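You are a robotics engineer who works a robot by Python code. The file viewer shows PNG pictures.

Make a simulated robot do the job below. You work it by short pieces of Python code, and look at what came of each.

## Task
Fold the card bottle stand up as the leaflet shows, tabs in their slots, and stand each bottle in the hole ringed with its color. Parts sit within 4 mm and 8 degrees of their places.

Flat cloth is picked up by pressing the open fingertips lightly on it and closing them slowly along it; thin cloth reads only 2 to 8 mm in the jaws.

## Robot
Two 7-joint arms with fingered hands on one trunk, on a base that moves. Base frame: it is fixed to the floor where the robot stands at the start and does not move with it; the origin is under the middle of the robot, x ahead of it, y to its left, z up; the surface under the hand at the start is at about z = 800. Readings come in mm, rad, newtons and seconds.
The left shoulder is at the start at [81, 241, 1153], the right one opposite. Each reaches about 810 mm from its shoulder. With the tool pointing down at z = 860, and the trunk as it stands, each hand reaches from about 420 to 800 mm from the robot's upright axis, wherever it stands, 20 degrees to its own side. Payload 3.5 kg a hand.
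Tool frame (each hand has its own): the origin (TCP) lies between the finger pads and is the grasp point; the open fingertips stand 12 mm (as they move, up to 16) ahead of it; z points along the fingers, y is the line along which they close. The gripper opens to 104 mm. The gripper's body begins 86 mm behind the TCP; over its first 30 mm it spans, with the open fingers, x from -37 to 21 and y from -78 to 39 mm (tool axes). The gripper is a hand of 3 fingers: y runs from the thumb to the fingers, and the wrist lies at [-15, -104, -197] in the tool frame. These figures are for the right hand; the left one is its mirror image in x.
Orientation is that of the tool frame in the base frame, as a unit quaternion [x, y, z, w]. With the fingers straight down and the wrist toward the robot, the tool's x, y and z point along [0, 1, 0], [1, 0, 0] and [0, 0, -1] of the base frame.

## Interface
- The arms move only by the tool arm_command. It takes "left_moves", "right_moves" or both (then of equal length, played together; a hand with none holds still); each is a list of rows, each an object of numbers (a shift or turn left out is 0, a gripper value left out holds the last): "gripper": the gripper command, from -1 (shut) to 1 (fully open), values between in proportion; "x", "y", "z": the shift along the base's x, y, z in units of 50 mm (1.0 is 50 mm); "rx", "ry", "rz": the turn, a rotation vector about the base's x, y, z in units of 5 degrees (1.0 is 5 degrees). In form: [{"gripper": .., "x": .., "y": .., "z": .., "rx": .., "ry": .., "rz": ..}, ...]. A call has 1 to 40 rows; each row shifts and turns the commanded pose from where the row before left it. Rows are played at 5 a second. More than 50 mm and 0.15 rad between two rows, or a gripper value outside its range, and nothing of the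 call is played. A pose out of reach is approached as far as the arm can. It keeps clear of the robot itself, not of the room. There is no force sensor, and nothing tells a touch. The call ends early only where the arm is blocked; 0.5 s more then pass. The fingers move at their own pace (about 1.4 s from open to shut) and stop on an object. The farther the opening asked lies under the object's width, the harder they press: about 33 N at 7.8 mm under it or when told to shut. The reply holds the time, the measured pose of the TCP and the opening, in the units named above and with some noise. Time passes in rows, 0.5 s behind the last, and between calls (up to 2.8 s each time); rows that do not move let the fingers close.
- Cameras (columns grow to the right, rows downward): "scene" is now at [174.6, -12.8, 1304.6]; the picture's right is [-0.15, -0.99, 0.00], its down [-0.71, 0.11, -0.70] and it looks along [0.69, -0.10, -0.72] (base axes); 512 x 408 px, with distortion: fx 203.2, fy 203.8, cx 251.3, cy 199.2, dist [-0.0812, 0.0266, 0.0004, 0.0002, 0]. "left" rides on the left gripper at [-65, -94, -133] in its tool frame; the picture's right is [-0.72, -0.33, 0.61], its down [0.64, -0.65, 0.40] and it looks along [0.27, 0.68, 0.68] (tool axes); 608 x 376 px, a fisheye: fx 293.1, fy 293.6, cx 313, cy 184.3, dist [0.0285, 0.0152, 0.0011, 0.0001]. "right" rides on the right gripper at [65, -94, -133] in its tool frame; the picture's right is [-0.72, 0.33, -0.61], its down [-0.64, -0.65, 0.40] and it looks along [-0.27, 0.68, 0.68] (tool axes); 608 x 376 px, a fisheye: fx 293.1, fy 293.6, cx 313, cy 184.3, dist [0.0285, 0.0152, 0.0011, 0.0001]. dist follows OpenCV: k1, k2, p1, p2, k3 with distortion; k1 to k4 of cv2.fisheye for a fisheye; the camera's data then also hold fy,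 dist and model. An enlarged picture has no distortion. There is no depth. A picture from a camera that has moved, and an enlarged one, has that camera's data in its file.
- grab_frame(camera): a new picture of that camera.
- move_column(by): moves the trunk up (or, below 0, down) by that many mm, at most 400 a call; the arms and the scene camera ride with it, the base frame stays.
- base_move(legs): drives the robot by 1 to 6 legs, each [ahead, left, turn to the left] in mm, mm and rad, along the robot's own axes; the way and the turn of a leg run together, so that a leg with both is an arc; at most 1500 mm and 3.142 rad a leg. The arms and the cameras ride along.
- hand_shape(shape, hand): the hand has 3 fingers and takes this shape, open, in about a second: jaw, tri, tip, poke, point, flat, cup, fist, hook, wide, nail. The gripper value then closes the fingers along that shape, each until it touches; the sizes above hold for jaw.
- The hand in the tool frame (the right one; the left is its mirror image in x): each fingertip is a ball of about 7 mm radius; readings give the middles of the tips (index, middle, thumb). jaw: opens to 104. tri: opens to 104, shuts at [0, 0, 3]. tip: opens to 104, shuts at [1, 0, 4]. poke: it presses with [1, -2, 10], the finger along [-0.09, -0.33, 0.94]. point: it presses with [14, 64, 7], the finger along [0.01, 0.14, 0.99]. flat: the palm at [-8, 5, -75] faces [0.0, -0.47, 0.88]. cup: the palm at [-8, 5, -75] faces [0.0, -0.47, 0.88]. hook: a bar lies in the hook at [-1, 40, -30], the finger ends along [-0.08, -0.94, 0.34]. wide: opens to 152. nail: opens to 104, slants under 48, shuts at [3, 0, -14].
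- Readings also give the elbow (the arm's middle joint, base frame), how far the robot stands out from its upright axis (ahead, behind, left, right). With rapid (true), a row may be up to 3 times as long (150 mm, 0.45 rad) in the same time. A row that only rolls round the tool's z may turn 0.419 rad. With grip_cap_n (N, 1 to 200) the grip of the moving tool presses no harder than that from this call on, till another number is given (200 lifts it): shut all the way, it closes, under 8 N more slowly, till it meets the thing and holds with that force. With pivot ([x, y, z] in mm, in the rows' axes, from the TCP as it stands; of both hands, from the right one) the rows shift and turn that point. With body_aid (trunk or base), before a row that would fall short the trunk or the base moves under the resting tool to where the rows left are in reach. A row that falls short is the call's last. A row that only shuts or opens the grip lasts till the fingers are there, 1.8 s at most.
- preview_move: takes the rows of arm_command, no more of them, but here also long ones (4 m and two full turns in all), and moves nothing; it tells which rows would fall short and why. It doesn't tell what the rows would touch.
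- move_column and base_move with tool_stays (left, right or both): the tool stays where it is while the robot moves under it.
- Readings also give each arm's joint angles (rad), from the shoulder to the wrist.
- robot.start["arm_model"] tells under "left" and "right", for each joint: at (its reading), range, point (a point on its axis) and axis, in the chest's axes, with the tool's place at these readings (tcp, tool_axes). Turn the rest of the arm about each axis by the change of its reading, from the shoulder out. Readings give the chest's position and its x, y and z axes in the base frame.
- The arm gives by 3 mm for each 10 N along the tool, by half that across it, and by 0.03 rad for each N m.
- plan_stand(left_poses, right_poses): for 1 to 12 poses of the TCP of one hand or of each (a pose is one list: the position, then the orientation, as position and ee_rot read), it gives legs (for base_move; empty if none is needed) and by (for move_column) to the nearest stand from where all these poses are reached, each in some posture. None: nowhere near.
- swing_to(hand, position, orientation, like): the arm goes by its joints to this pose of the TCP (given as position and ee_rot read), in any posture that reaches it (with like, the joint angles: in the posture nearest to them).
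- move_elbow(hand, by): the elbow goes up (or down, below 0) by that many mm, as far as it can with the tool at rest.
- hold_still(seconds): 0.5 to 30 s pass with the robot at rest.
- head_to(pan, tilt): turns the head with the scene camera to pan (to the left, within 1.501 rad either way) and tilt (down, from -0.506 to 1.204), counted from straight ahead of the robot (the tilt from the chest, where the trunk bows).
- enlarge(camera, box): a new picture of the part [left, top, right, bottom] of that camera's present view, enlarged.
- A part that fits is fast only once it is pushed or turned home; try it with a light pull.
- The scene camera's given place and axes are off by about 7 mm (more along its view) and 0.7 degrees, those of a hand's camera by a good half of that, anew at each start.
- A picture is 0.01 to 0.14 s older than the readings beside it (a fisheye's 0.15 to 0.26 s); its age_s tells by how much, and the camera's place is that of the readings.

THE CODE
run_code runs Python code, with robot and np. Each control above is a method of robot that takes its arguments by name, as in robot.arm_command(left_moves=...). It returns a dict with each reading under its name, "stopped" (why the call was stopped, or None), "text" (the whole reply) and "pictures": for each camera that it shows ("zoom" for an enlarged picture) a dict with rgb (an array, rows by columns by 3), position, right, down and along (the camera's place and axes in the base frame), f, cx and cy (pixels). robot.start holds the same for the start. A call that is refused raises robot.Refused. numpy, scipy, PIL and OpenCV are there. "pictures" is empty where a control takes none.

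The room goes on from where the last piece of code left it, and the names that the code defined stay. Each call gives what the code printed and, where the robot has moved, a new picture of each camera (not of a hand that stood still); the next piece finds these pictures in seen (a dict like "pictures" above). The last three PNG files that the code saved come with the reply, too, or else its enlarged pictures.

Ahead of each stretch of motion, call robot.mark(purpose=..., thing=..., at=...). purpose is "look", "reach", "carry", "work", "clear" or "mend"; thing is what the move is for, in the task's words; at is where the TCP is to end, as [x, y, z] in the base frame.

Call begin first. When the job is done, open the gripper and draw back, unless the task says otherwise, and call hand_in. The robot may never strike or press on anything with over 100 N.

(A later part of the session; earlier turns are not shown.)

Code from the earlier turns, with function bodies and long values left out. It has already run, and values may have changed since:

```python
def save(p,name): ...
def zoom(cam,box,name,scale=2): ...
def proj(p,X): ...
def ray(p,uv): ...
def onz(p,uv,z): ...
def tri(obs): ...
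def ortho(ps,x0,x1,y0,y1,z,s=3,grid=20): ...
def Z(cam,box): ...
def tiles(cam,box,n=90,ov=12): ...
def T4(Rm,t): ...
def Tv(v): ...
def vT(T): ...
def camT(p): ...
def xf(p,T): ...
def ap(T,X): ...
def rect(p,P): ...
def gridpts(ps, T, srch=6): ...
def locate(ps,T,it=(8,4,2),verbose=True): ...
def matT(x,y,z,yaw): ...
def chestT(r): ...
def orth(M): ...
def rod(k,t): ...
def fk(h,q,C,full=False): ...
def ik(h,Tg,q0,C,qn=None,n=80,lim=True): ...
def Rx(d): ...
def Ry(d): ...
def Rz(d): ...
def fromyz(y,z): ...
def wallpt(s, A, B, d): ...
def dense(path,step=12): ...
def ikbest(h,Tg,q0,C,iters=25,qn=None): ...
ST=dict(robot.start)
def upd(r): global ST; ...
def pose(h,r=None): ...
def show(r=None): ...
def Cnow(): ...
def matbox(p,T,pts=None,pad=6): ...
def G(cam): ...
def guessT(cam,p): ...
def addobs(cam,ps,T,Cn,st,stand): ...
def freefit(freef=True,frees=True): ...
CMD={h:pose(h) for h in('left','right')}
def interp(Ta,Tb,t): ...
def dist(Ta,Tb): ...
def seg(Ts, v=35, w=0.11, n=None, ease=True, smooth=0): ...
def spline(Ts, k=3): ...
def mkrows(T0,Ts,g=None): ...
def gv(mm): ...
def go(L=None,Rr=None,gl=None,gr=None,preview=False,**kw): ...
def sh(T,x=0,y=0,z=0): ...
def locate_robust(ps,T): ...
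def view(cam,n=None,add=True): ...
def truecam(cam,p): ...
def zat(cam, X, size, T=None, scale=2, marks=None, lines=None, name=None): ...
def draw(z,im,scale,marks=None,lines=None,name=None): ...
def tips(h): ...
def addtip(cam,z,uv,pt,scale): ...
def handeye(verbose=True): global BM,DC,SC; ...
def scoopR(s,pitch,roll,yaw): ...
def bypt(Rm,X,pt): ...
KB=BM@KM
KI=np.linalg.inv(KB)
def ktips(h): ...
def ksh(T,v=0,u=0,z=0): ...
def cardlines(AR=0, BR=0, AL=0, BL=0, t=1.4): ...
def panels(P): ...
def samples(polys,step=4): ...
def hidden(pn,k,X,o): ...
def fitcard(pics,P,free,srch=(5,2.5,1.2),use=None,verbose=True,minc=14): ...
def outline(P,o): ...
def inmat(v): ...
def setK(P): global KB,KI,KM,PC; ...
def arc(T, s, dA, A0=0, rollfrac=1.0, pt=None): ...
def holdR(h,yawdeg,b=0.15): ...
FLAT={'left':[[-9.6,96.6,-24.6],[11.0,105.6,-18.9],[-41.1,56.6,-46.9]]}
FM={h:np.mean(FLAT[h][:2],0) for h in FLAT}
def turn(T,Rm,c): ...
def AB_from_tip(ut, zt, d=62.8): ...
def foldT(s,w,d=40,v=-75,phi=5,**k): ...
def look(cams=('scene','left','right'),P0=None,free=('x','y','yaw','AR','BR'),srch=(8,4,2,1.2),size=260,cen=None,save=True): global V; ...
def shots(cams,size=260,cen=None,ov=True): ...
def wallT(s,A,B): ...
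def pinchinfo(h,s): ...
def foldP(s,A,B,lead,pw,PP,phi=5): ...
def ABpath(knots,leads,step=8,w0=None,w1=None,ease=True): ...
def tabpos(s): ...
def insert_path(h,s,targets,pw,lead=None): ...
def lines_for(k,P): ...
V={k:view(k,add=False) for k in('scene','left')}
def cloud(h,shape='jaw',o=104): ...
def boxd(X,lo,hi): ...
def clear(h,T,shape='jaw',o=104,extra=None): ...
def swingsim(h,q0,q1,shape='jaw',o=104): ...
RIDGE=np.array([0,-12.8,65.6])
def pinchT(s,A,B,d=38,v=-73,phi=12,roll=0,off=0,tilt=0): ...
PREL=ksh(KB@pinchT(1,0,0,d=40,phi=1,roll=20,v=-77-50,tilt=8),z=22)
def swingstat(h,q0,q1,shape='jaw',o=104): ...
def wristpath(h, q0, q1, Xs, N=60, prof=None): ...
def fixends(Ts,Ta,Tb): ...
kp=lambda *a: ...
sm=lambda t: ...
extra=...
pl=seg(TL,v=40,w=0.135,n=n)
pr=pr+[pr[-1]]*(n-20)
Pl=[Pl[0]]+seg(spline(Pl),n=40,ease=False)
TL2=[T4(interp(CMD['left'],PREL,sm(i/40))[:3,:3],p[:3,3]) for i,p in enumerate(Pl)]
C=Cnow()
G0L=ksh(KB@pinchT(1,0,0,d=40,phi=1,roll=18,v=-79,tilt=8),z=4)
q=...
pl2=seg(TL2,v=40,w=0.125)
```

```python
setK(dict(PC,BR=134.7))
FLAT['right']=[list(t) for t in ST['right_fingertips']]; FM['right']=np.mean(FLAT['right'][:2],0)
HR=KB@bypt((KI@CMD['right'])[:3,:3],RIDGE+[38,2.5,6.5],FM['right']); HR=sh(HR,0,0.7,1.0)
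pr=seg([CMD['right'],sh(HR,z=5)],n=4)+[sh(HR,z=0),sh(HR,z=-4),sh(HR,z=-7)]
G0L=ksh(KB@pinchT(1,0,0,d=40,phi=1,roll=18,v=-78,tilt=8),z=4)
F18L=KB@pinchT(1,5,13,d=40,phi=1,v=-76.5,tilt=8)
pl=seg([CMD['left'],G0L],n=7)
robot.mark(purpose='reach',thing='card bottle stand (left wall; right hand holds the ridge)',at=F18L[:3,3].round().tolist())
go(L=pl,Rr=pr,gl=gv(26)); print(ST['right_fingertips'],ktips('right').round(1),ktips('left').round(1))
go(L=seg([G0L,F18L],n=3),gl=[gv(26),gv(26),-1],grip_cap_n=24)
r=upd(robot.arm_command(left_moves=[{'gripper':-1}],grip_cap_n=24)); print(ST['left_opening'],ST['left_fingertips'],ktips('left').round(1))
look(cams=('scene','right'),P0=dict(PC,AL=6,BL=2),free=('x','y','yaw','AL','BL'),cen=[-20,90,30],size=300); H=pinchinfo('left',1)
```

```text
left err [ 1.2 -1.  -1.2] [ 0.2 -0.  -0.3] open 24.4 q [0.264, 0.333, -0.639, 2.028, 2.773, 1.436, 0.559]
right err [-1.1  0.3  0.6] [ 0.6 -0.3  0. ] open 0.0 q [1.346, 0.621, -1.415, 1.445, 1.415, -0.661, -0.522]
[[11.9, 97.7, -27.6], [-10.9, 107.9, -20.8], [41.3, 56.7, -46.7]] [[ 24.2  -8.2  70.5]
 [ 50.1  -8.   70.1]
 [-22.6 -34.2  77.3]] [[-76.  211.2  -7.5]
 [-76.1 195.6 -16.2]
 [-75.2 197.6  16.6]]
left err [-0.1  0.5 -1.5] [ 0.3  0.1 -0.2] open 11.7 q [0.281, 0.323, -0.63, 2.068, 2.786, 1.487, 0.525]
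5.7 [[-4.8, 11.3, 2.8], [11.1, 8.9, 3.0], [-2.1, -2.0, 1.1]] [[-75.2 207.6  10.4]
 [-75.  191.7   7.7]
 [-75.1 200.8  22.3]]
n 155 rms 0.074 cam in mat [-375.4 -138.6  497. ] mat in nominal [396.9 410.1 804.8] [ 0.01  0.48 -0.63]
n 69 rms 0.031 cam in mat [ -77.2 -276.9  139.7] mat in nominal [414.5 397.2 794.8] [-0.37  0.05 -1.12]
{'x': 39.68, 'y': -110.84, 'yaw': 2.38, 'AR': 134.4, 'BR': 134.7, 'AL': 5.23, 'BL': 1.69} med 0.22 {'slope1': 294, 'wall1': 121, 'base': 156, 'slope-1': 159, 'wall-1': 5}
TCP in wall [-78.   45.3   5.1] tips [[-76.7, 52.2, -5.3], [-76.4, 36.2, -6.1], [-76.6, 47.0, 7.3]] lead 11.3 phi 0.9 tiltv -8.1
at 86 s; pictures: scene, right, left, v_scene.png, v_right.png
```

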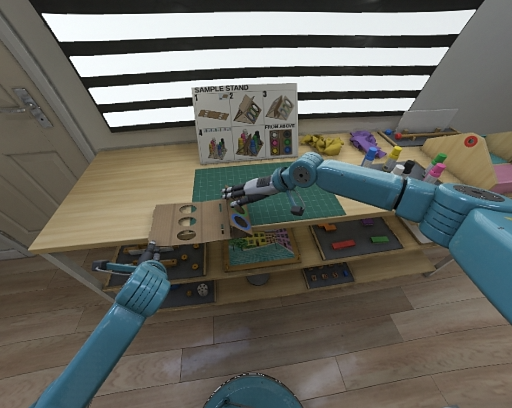

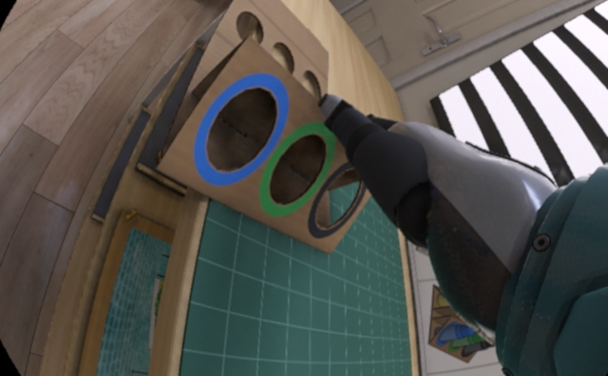

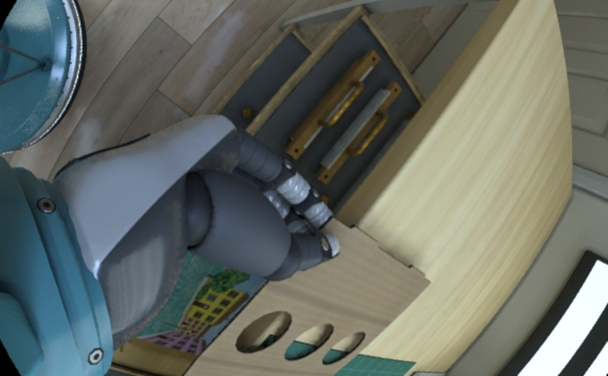

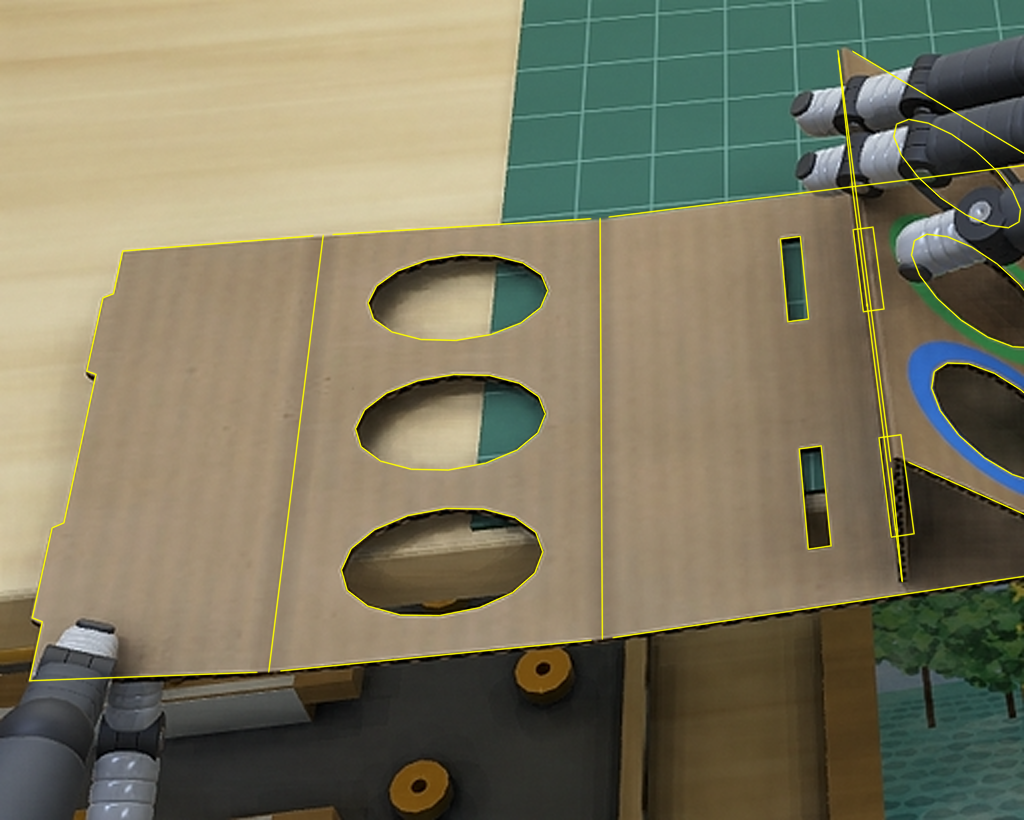

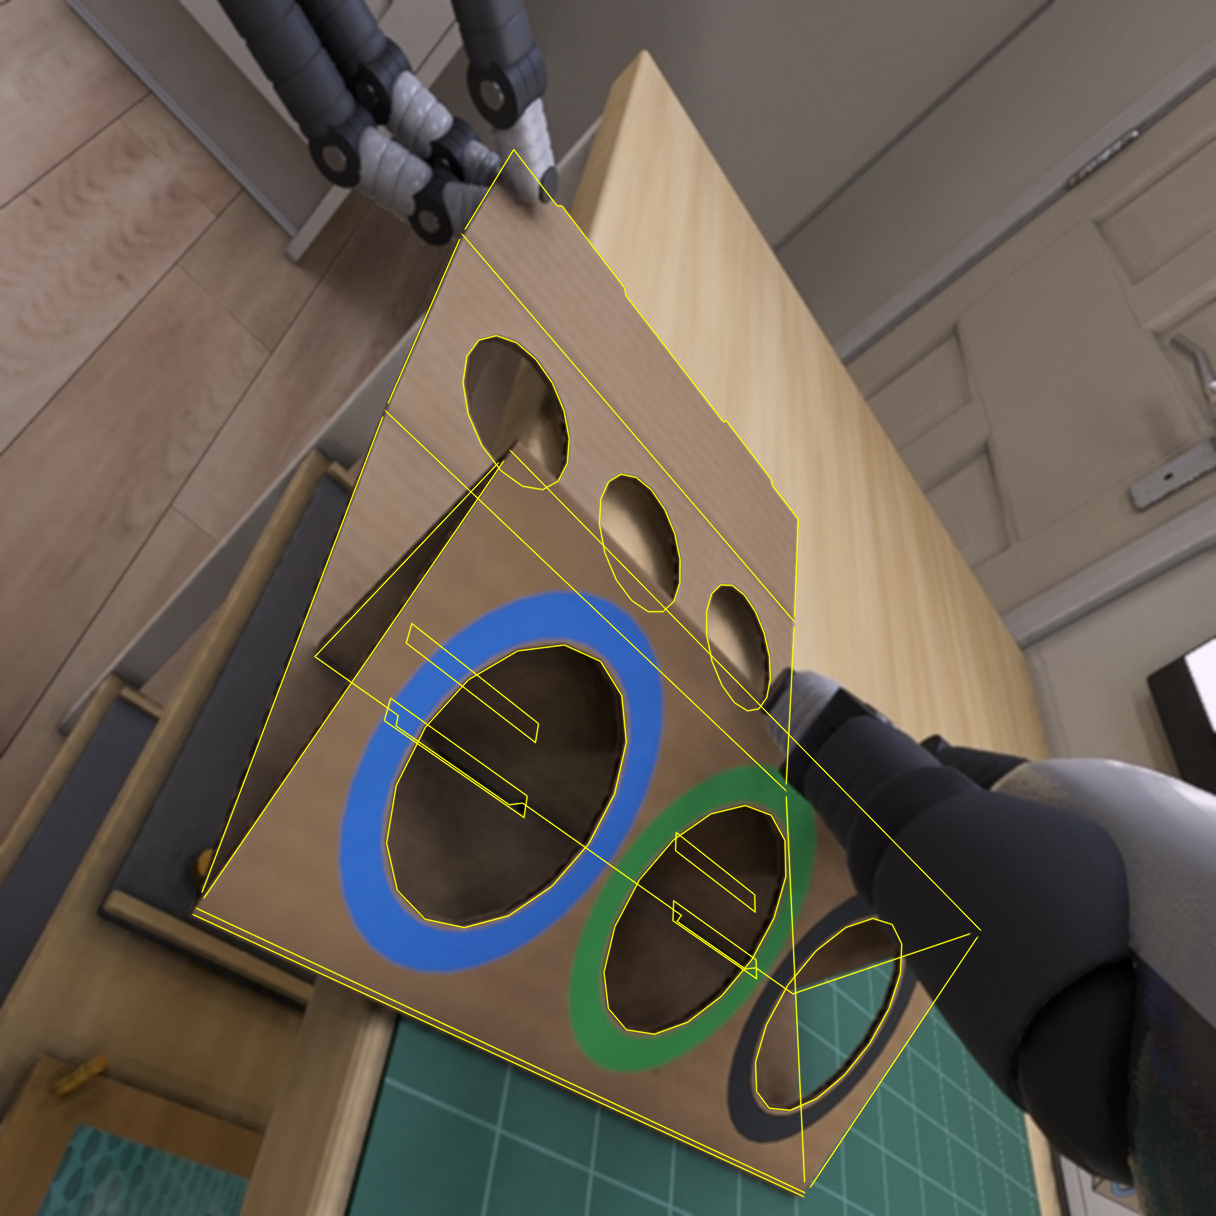

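```python
print(ST['right_fingertips'],ktips('right').round(1))
Rk=(KI@CMD['right'])[:3,:3]
HR=sh(KB@bypt(Rk,RIDGE+[38,-0.5,7],FM['right']),0,0.7,1.0)
robot.mark(purpose='mend',thing='card bottle stand (hold on the ridge)',at=sh(HR,z=-10)[:3,3].round().tolist())
T0=CMD['right']; Tm=interp(T0,HR,0.4); Tm[2,3]=HR[2,3]+1
go(Rr=[Tm,sh(HR,z=1.5),sh(HR,z=-2),sh(HR,z=-6),sh(HR,z=-9),sh(HR,z=-10.5)]); print(ST['right_fingertips'],ktips('right').round(1))
robot.mark(purpose='mend',thing='card bottle stand (left wall, new pinch)',at=CMD['left'][:3,3].round().tolist())
r=upd(robot.arm_command(left_moves=[{'gripper':gv(18)}])); print(ST['left_opening'],ST['left_fingertips'])
look(cams=('scene','right'),free=('x','y','yaw','AL','BL'),cen=[-20,90,30],size=300); H=pinchinfo('left',1); print(ktips('right').round(1))
```

```text
[[12.4, 95.3, -23.9], [-11.3, 105.8, -18.0], [41.3, 56.7, -46.7]] [[ 24.   -2.7  66.5]
 [ 50.6  -2.3  67.4]
 [-22.1 -27.3  77.3]]
right err [-0.9  2.1  3.3] [ 1.2 -0.5 -0. ] open 0.0 q [1.332, 0.646, -1.4, 1.454, 1.438, -0.656, -0.553]
[[11.1, 97.3, -26.3], [-11.3, 107.0, -20.0], [41.3, 56.7, -46.7]] [[ 25.2 -10.6  70.2]
 [ 50.4 -10.5  70.3]
 [-22.3 -36.4  77.7]]
20.6 [[-5.9, 20.1, 4.1], [11.0, 15.9, 3.4], [-0.3, -17.0, 2.7]]
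n 160 rms 0.074 cam in mat [-375.6 -138.3  497.1] mat in nominal [396.9 410.1 804.8] [ 0.01  0.48 -0.63]
n 69 rms 0.03 cam in mat [ -78.3 -286.4  138.3] mat in nominal [414.2 397.  795.2] [-0.27 -0.01 -1.15]
{'x': 39.44, 'y': -111.98, 'yaw': 2.37, 'AR': 134.4, 'BR': 134.7, 'AL': 2.69, 'BL': 1.85} med 0.17 {'base': 155, 'slope1': 263, 'wall1': 124, 'slope-1': 154, 'wall-1': 4}
TCP in wall [-78.   45.9  13. ] tips [[-76.6, 56.4, -5.5], [-76.9, 39.0, -5.4], [-72.9, 42.2, 29.0]] lead 13.7 phi 1.2 tiltv -8.1
[[ 24.7  -8.8  68.8]
 [ 49.6  -9.4  68.9]
 [-22.1 -35.   76.9]]
at 89 s; pictures: scene, right, left, v_scene.png, v_right.png
```

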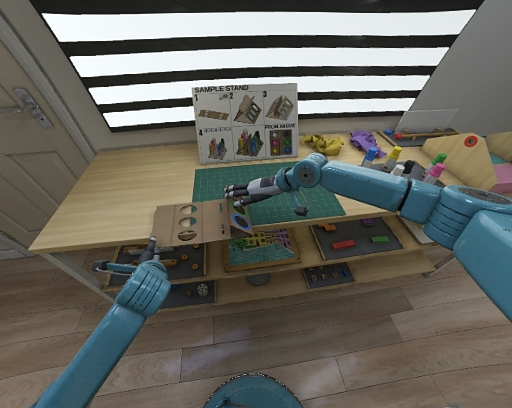

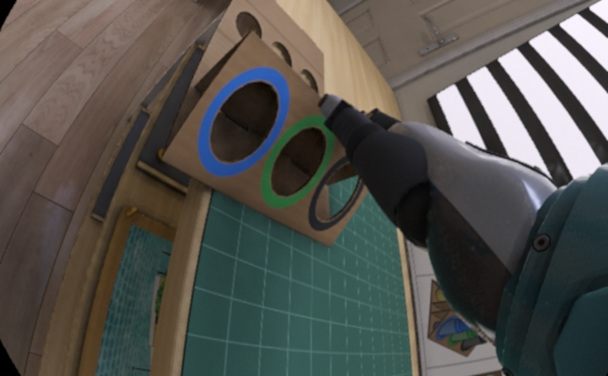

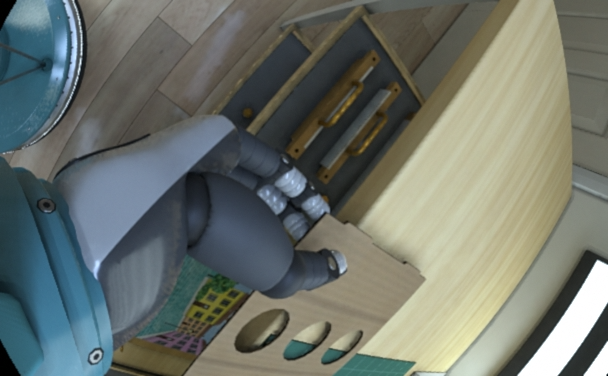

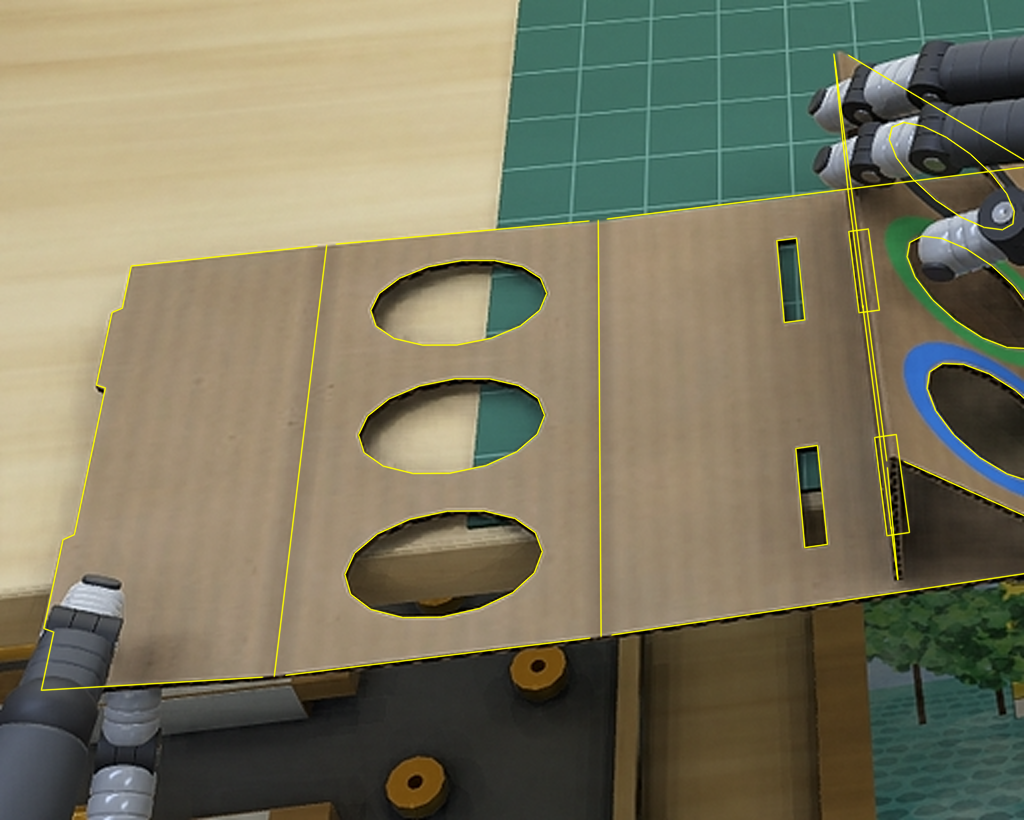

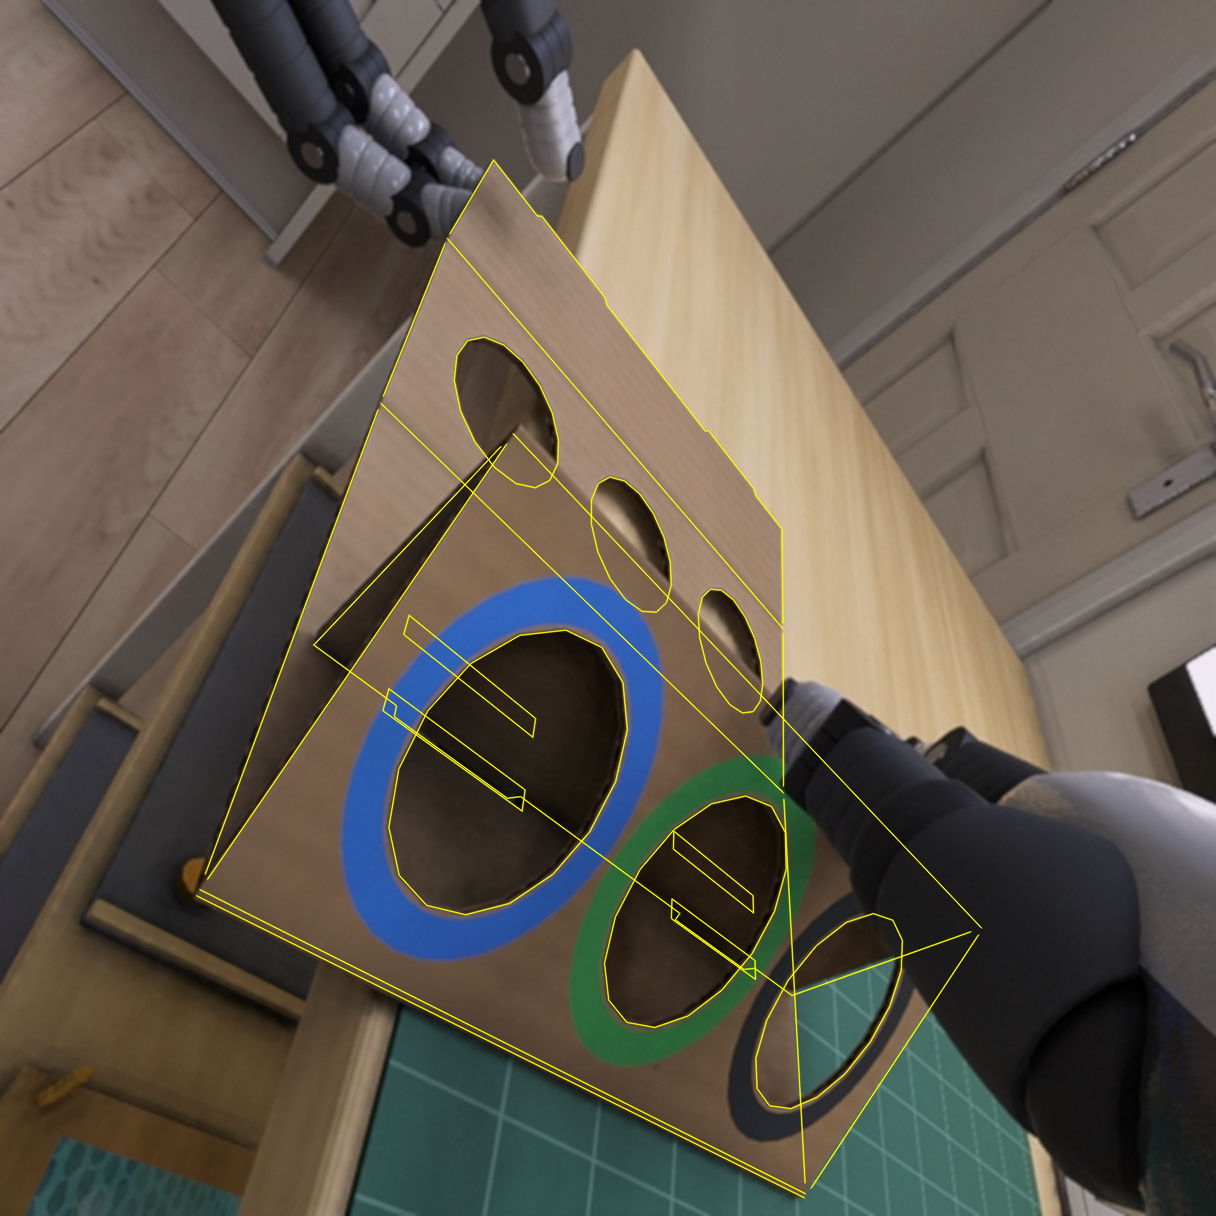

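```python
T=ksh(CMD['left'],v=2.6,u=-6.6,z=1.0)
go(L=seg([CMD['left'],T],n=2))
r=upd(robot.arm_command(left_moves=[{'gripper':-1}],grip_cap_n=24)); print(ST['left_opening'],ST['left_fingertips'])
look(cams=('scene','right'),P0=dict(PC,AL=5),free=('x','y','yaw','AL','BL'),cen=[-70,190,15],size=130); H=pinchinfo('left',1); print(ktips('right').round(1))
```

```text
left err [ 0.4 -0.9 -0.5] [ 0.4  0.  -0.1] open 18.0 q [0.295, 0.3, -0.642, 2.051, 2.772, 1.496, 0.524]
5.6 [[-6.3, 10.9, 3.6], [9.7, 8.4, 4.1], [-0.9, -1.8, 0.8]]
n 160 rms 0.074 cam in mat [-375.6 -138.4  497.1] mat in nominal [396.9 410.1 804.8] [ 0.01  0.48 -0.63]
n 69 rms 0.032 cam in mat [ -78.3 -286.9  138.1] mat in nominal [414.4 397.2 795.4] [-0.27 -0.03 -1.17]
{'x': 39.25, 'y': -116.49, 'yaw': 2.29, 'AR': 134.4, 'BR': 134.7, 'AL': 5.69, 'BL': 1.95} med 0.17 {'base': 159, 'slope1': 279, 'wall1': 121, 'slope-1': 158, 'wall-1': 7}
TCP in wall [-74.2  43.2   6.1] tips [[-72.1, 51.5, -3.9], [-71.4, 35.3, -4.4], [-73.2, 43.8, 7.9]] lead 10.6 phi 0.9 tiltv -8.1
[[ 24.1  -7.   66.6]
 [ 49.3  -7.1  66.3]
 [-21.7 -31.5  76.9]]
at 92 s; pictures: scene, right, left, v_scene.png, v_right.png
```

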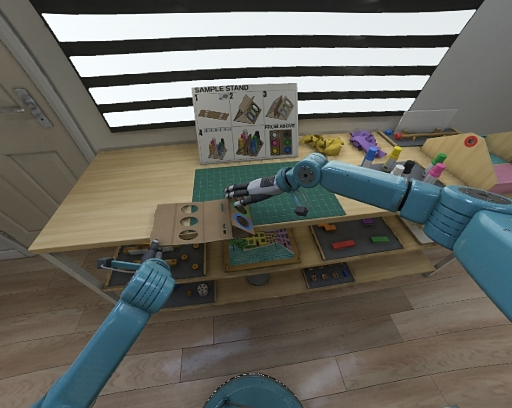

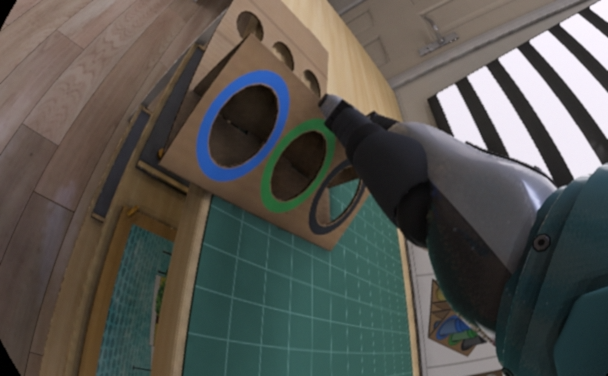

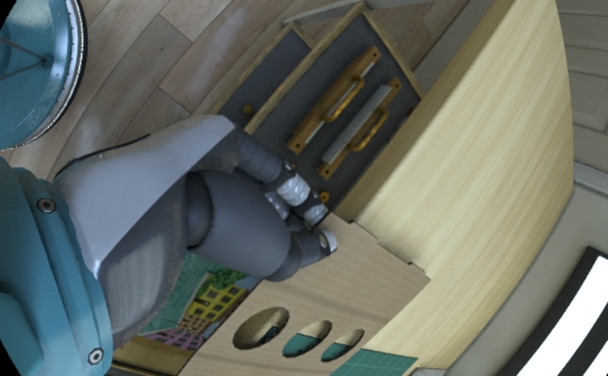

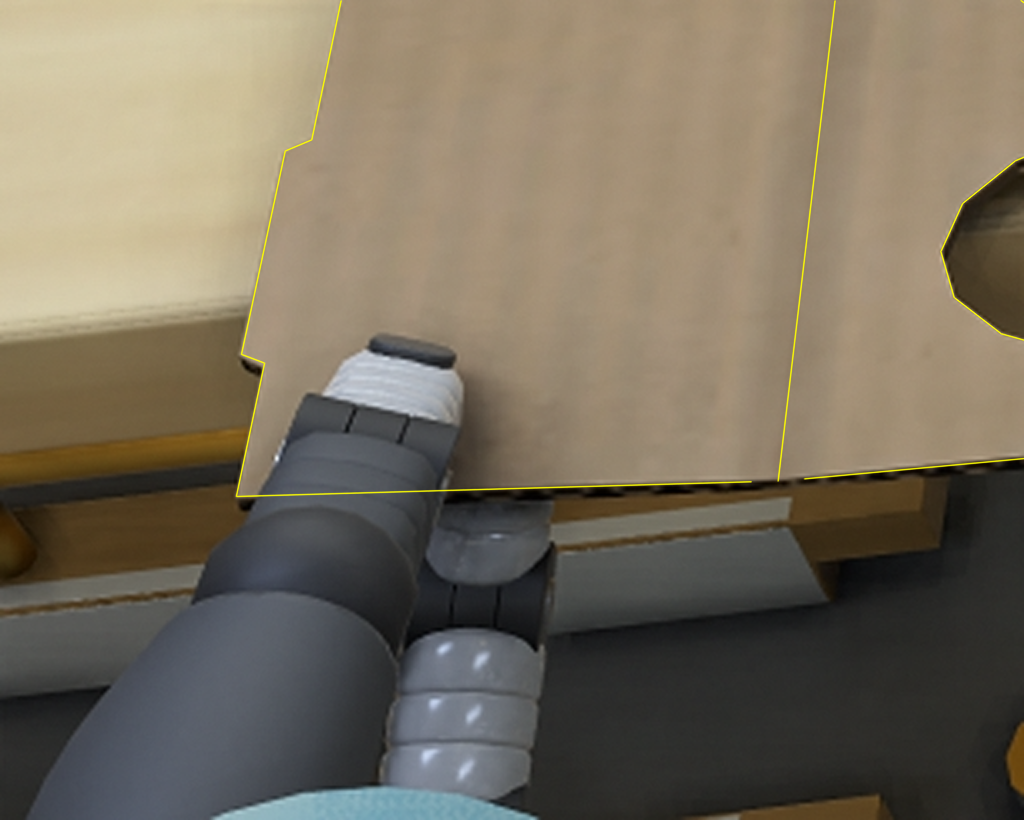

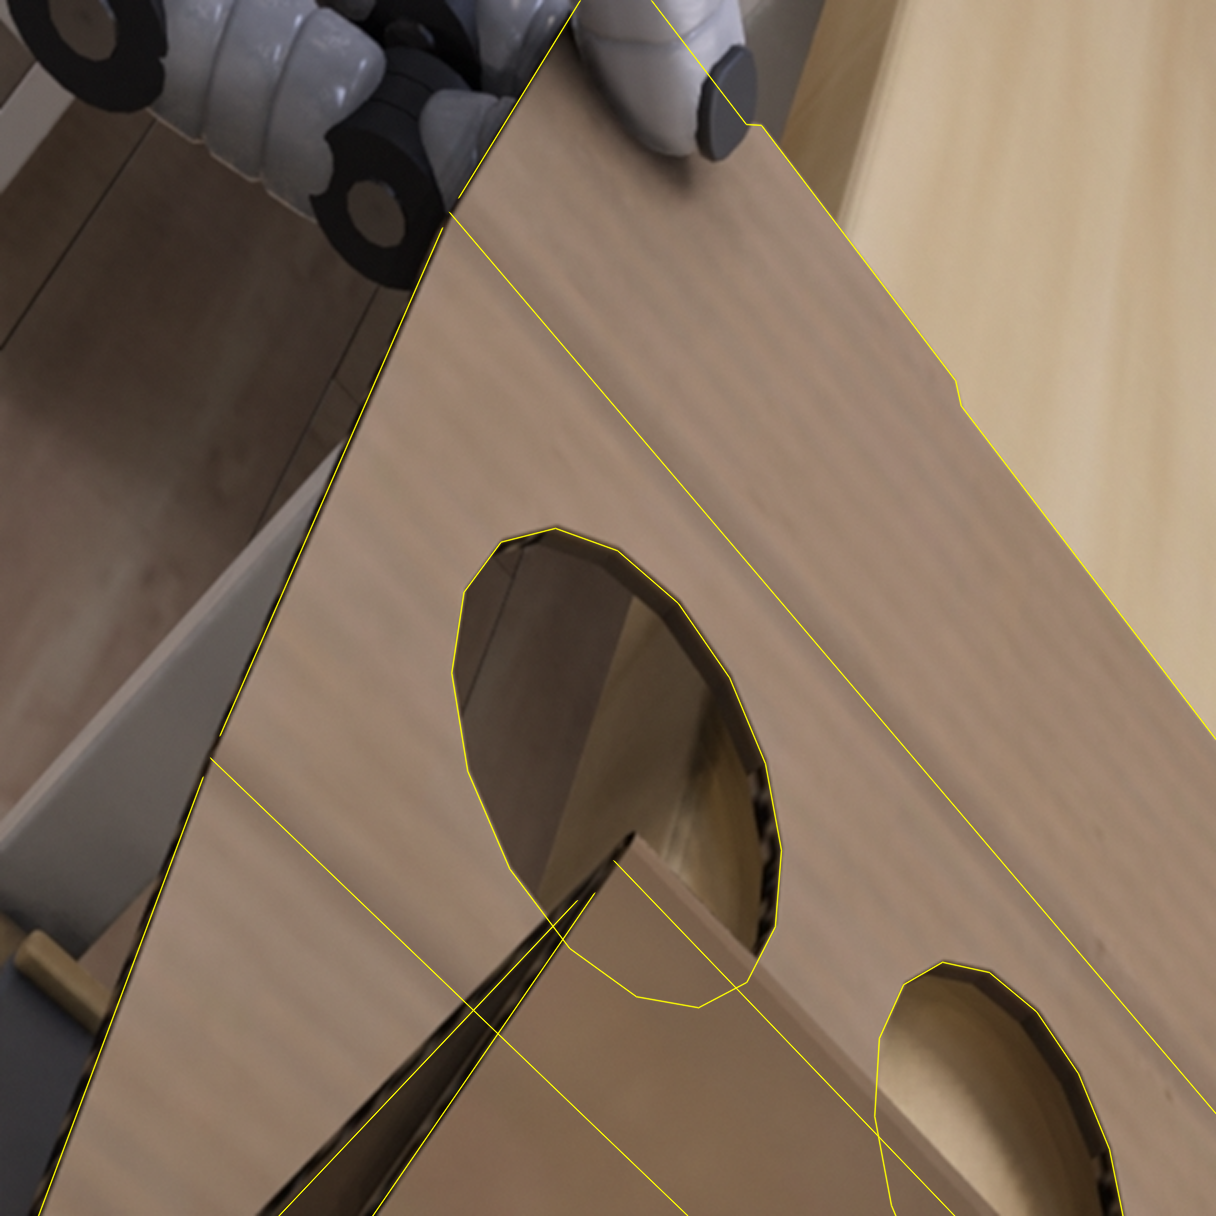

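```python
tr=tips('right')
z,im=zat('scene',tr[0]+[0,-12,0],34,T=V['scene']['T'],marks=[(t,7) for t in tr],name='a.png')
zs=z
```

```text
at 92 s; pictures: a.png
```

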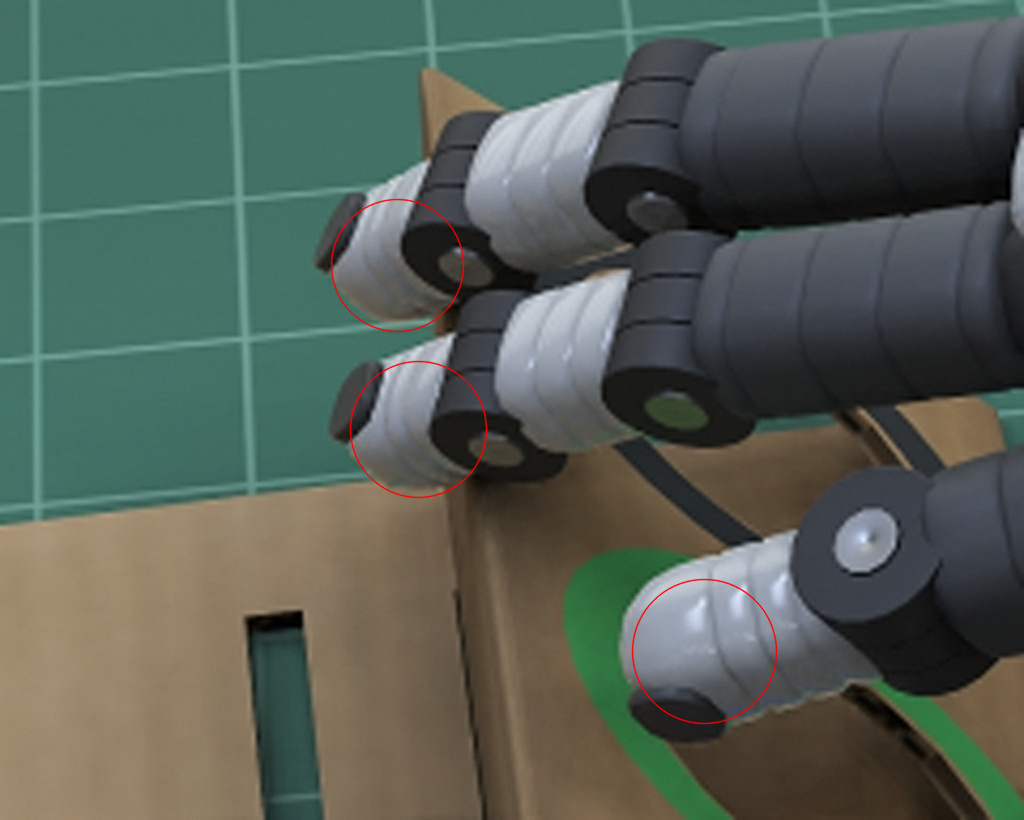

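```python
Rk=Rx(20)@(KI@CMD['right'])[:3,:3]
HR=sh(KB@bypt(Rk,[37.5,-7.5,63.5],FM['right']),0,0.7,1.0)
print(ap(KI@HR,FLAT['right']+[[0,0,0],[65,-94,-133],[-15,-104,-197]]).round(0),clear('right',HR,'flat'))
pr=seg([CMD['right'],HR],n=5)
H=pinchinfo('left',1)
pwL=np.array([-72.5,43.3,0]); PPL=ap(np.linalg.inv(H),pwL); print(PPL)
def foldP(s,A,B,lead,pw,PP,phi=5,tilt=0):
    Rm=pinchT(s,A,B,phi=phi,roll=lead,tilt=tilt)[:3,:3]
    return KB@bypt(Rm,ap(wallT(s,A,B),pw),PP)
knL=[(PC['AL'],PC['BL']),(30,9),(55,18),(73,34),(80,60),(82,88),AB_from_tip(22,72),AB_from_tip(17.5,52),AB_from_tip(14.5,36),AB_from_tip(13,24),AB_from_tip(12.3,14),AB_from_tip(12,1.3)]
ldL=[10.6,16,21,22,20,15,11,8,6,4,3,2]; print(np.round(knL,1).tolist())
full=[foldP(1,*x,pwL,PPL,1,8) for x in ABpath(knL,ldL)]
print(len(full),(foldP(1,*knL[0],ldL[0],pwL,PPL,1,8)-CMD['left'])[:3,3])
r=go(L=[CMD['left']]*3+full,Rr=seg([CMD['right'],HR],n=3)+[HR]*len(full),preview=True)
```

```text
[[  26.   -7.   65.]
 [  49.   -6.   64.]
 [ -22.  -34.   65.]
 [   5.  -83.    2.]
 [-121. -178.   78.]
 [ -69. -244.  137.]] (43, -4)
TCP in wall [-74.2  43.2   6.1] tips [[-72.1, 51.5, -3.9], [-71.4, 35.3, -4.4], [-73.2, 43.8, 7.9]] lead 10.6 phi 0.9 tiltv -8.1
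[1.02187746 5.7196642  2.56126807]
[[5.7, 2.0], [30.0, 9.0], [55.0, 18.0], [73.0, 34.0], [80.0, 60.0], [82.0, 88.0], [84.3, 111.1], [93.7, 122.3], [104.4, 128.9], [114.0, 132.3], [122.7, 134.2], [134.4, 135.1]]
34 [ 0.86895396 -1.13271204 -0.5079838 ]
every row is in reach
left fingertips at the last pose, as now bent (base frame): [[376.0, 283.0, 813.0], [377.0, 285.0, 829.0], [375.0, 296.0, 819.0]]
right fingertips at the last pose, as now bent (base frame): [[473.0, 271.0, 862.0], [498.0, 270.0, 862.0], [427.0, 243.0, 865.0]]
at 92 s; pictures: scene
```

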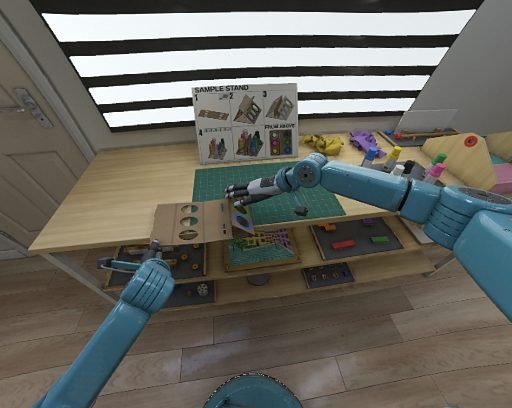

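```python
robot.mark(purpose='mend',thing='card bottle stand (hold on the ridge)',at=HR[:3,3].round().tolist())
go(Rr=seg([CMD['right'],HR],n=5)); print(ST['right_fingertips'],ktips('right').round(1))
V={'scene':view('scene',add=False)}; setK(fitcard(inmat(V['scene']),PC,['x','y','yaw','AL','BL'],srch=(4,2,1.2))); H=pinchinfo('left',1); print(ktips('right').round(1))
pwL=np.array([-72.5,H[1,3],0]); PPL=ap(np.linalg.inv(H),pwL); knL[0]=(PC['AL'],PC['BL'])
d0=CMD['left'][:3,3]-foldP(1,*knL[0],ldL[0],pwL,PPL,1,8)[:3,3]; print(d0)
p2=[sh(foldP(1,*x,pwL,PPL,1,8),*(d0*max(0,1-i/8))) for i,x in enumerate(ABpath(knL,ldL,w1=107))]
robot.mark(purpose='work',thing='card bottle stand (fold left side)',at=foldP(1,134.4,135,2,pwL,PPL,1,8)[:3,3].round().tolist())
if np.abs(d0).max()<3:
    go(L=p2); print(ST['left_fingertips'])
    look(cams=('scene','right','left'),P0=dict(PC,AL=73,BL=34),free=('x','y','yaw','AL','BL'),cen=[-20,50,70],size=260); H=pinchinfo('left',1); print(ktips('right').round(1),(pose('right')-CMD['right'])[:3,3])
```

```text
right err [ 0.1 -0.4  3.8] [ 0.8 -0.3  0.1] open 0.1 q [1.037, 0.599, -1.108, 1.276, 1.93, -0.579, -1.141]
[[12.1, 97.1, -24.9], [-9.7, 105.6, -20.4], [41.3, 56.7, -46.7]] [[ 24.9  -7.2  69.8]
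 [ 48.7  -8.4  71. ]
 [-21.8 -35.2  69.8]]
n 173 rms 0.075 cam in mat [-375.4 -138.5  497.1] mat in nominal [397.  410.  804.7] [ 0.01  0.48 -0.63]
{'x': 39.04, 'y': -116.54, 'yaw': 2.22, 'AR': 134.4, 'BR': 134.7, 'AL': 5.76, 'BL': 1.95} med 0.23 {'base': 157, 'slope-1': 42, 'slope1': 158}
TCP in wall [-74.4  43.4   5.3] tips [[-72.3, 51.6, -4.7], [-71.6, 35.4, -5.2], [-73.3, 44.0, 7.1]] lead 10.5 phi 0.9 tiltv -8.2
[[ 25.2  -7.1  69.8]
 [ 48.9  -8.3  71. ]
 [-21.5 -35.1  69.8]]
[-0.76293797  0.84269012  1.11179021]
left err [-1.  -2.5  1.7] [-0.1 -0.2  0. ] open 5.0 q [0.576, -0.007, -1.164, 1.321, 1.492, 1.798, -0.557]
[[-6.8, 12.8, 3.1], [10.6, 6.4, 2.5], [-3.9, -0.5, 0.9]]
n 167 rms 0.074 cam in mat [-376.1 -138.5  497.4] mat in nominal [396.9 410.1 804.7] [ 0.01  0.48 -0.63]
n 79 rms 0.041 cam in mat [ -77.8 -303.6   80.6] mat in nominal [414.3 399.  796.7] [-0.41 -0.04 -1.22]
{'x': 39.1, 'y': -118.6, 'yaw': 2.39, 'AR': 134.4, 'BR': 134.7, 'AL': 75.91, 'BL': 26.6} med 0.22 {'base': 290, 'slope-1': 159, 'slope1': 154, 'wall-1': 9, 'wall1': 36}
TCP in wall [-75.1  41.5   4.4] tips [[-73.8, 53.4, -4.3], [-73.7, 34.9, -6.3], [-74.1, 44.8, 6.5]] lead 26.4 phi 2.9 tiltv -8.0
[[ 24.4  -7.6  70.2]
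 [ 50.3  -7.   70.5]
 [-21.5 -33.2  69.7]] [ 0.04086937 -0.75744346  3.84547677]
at 97 s; pictures: scene, right, left, v_scene.png, v_right.png, v_left.png
```

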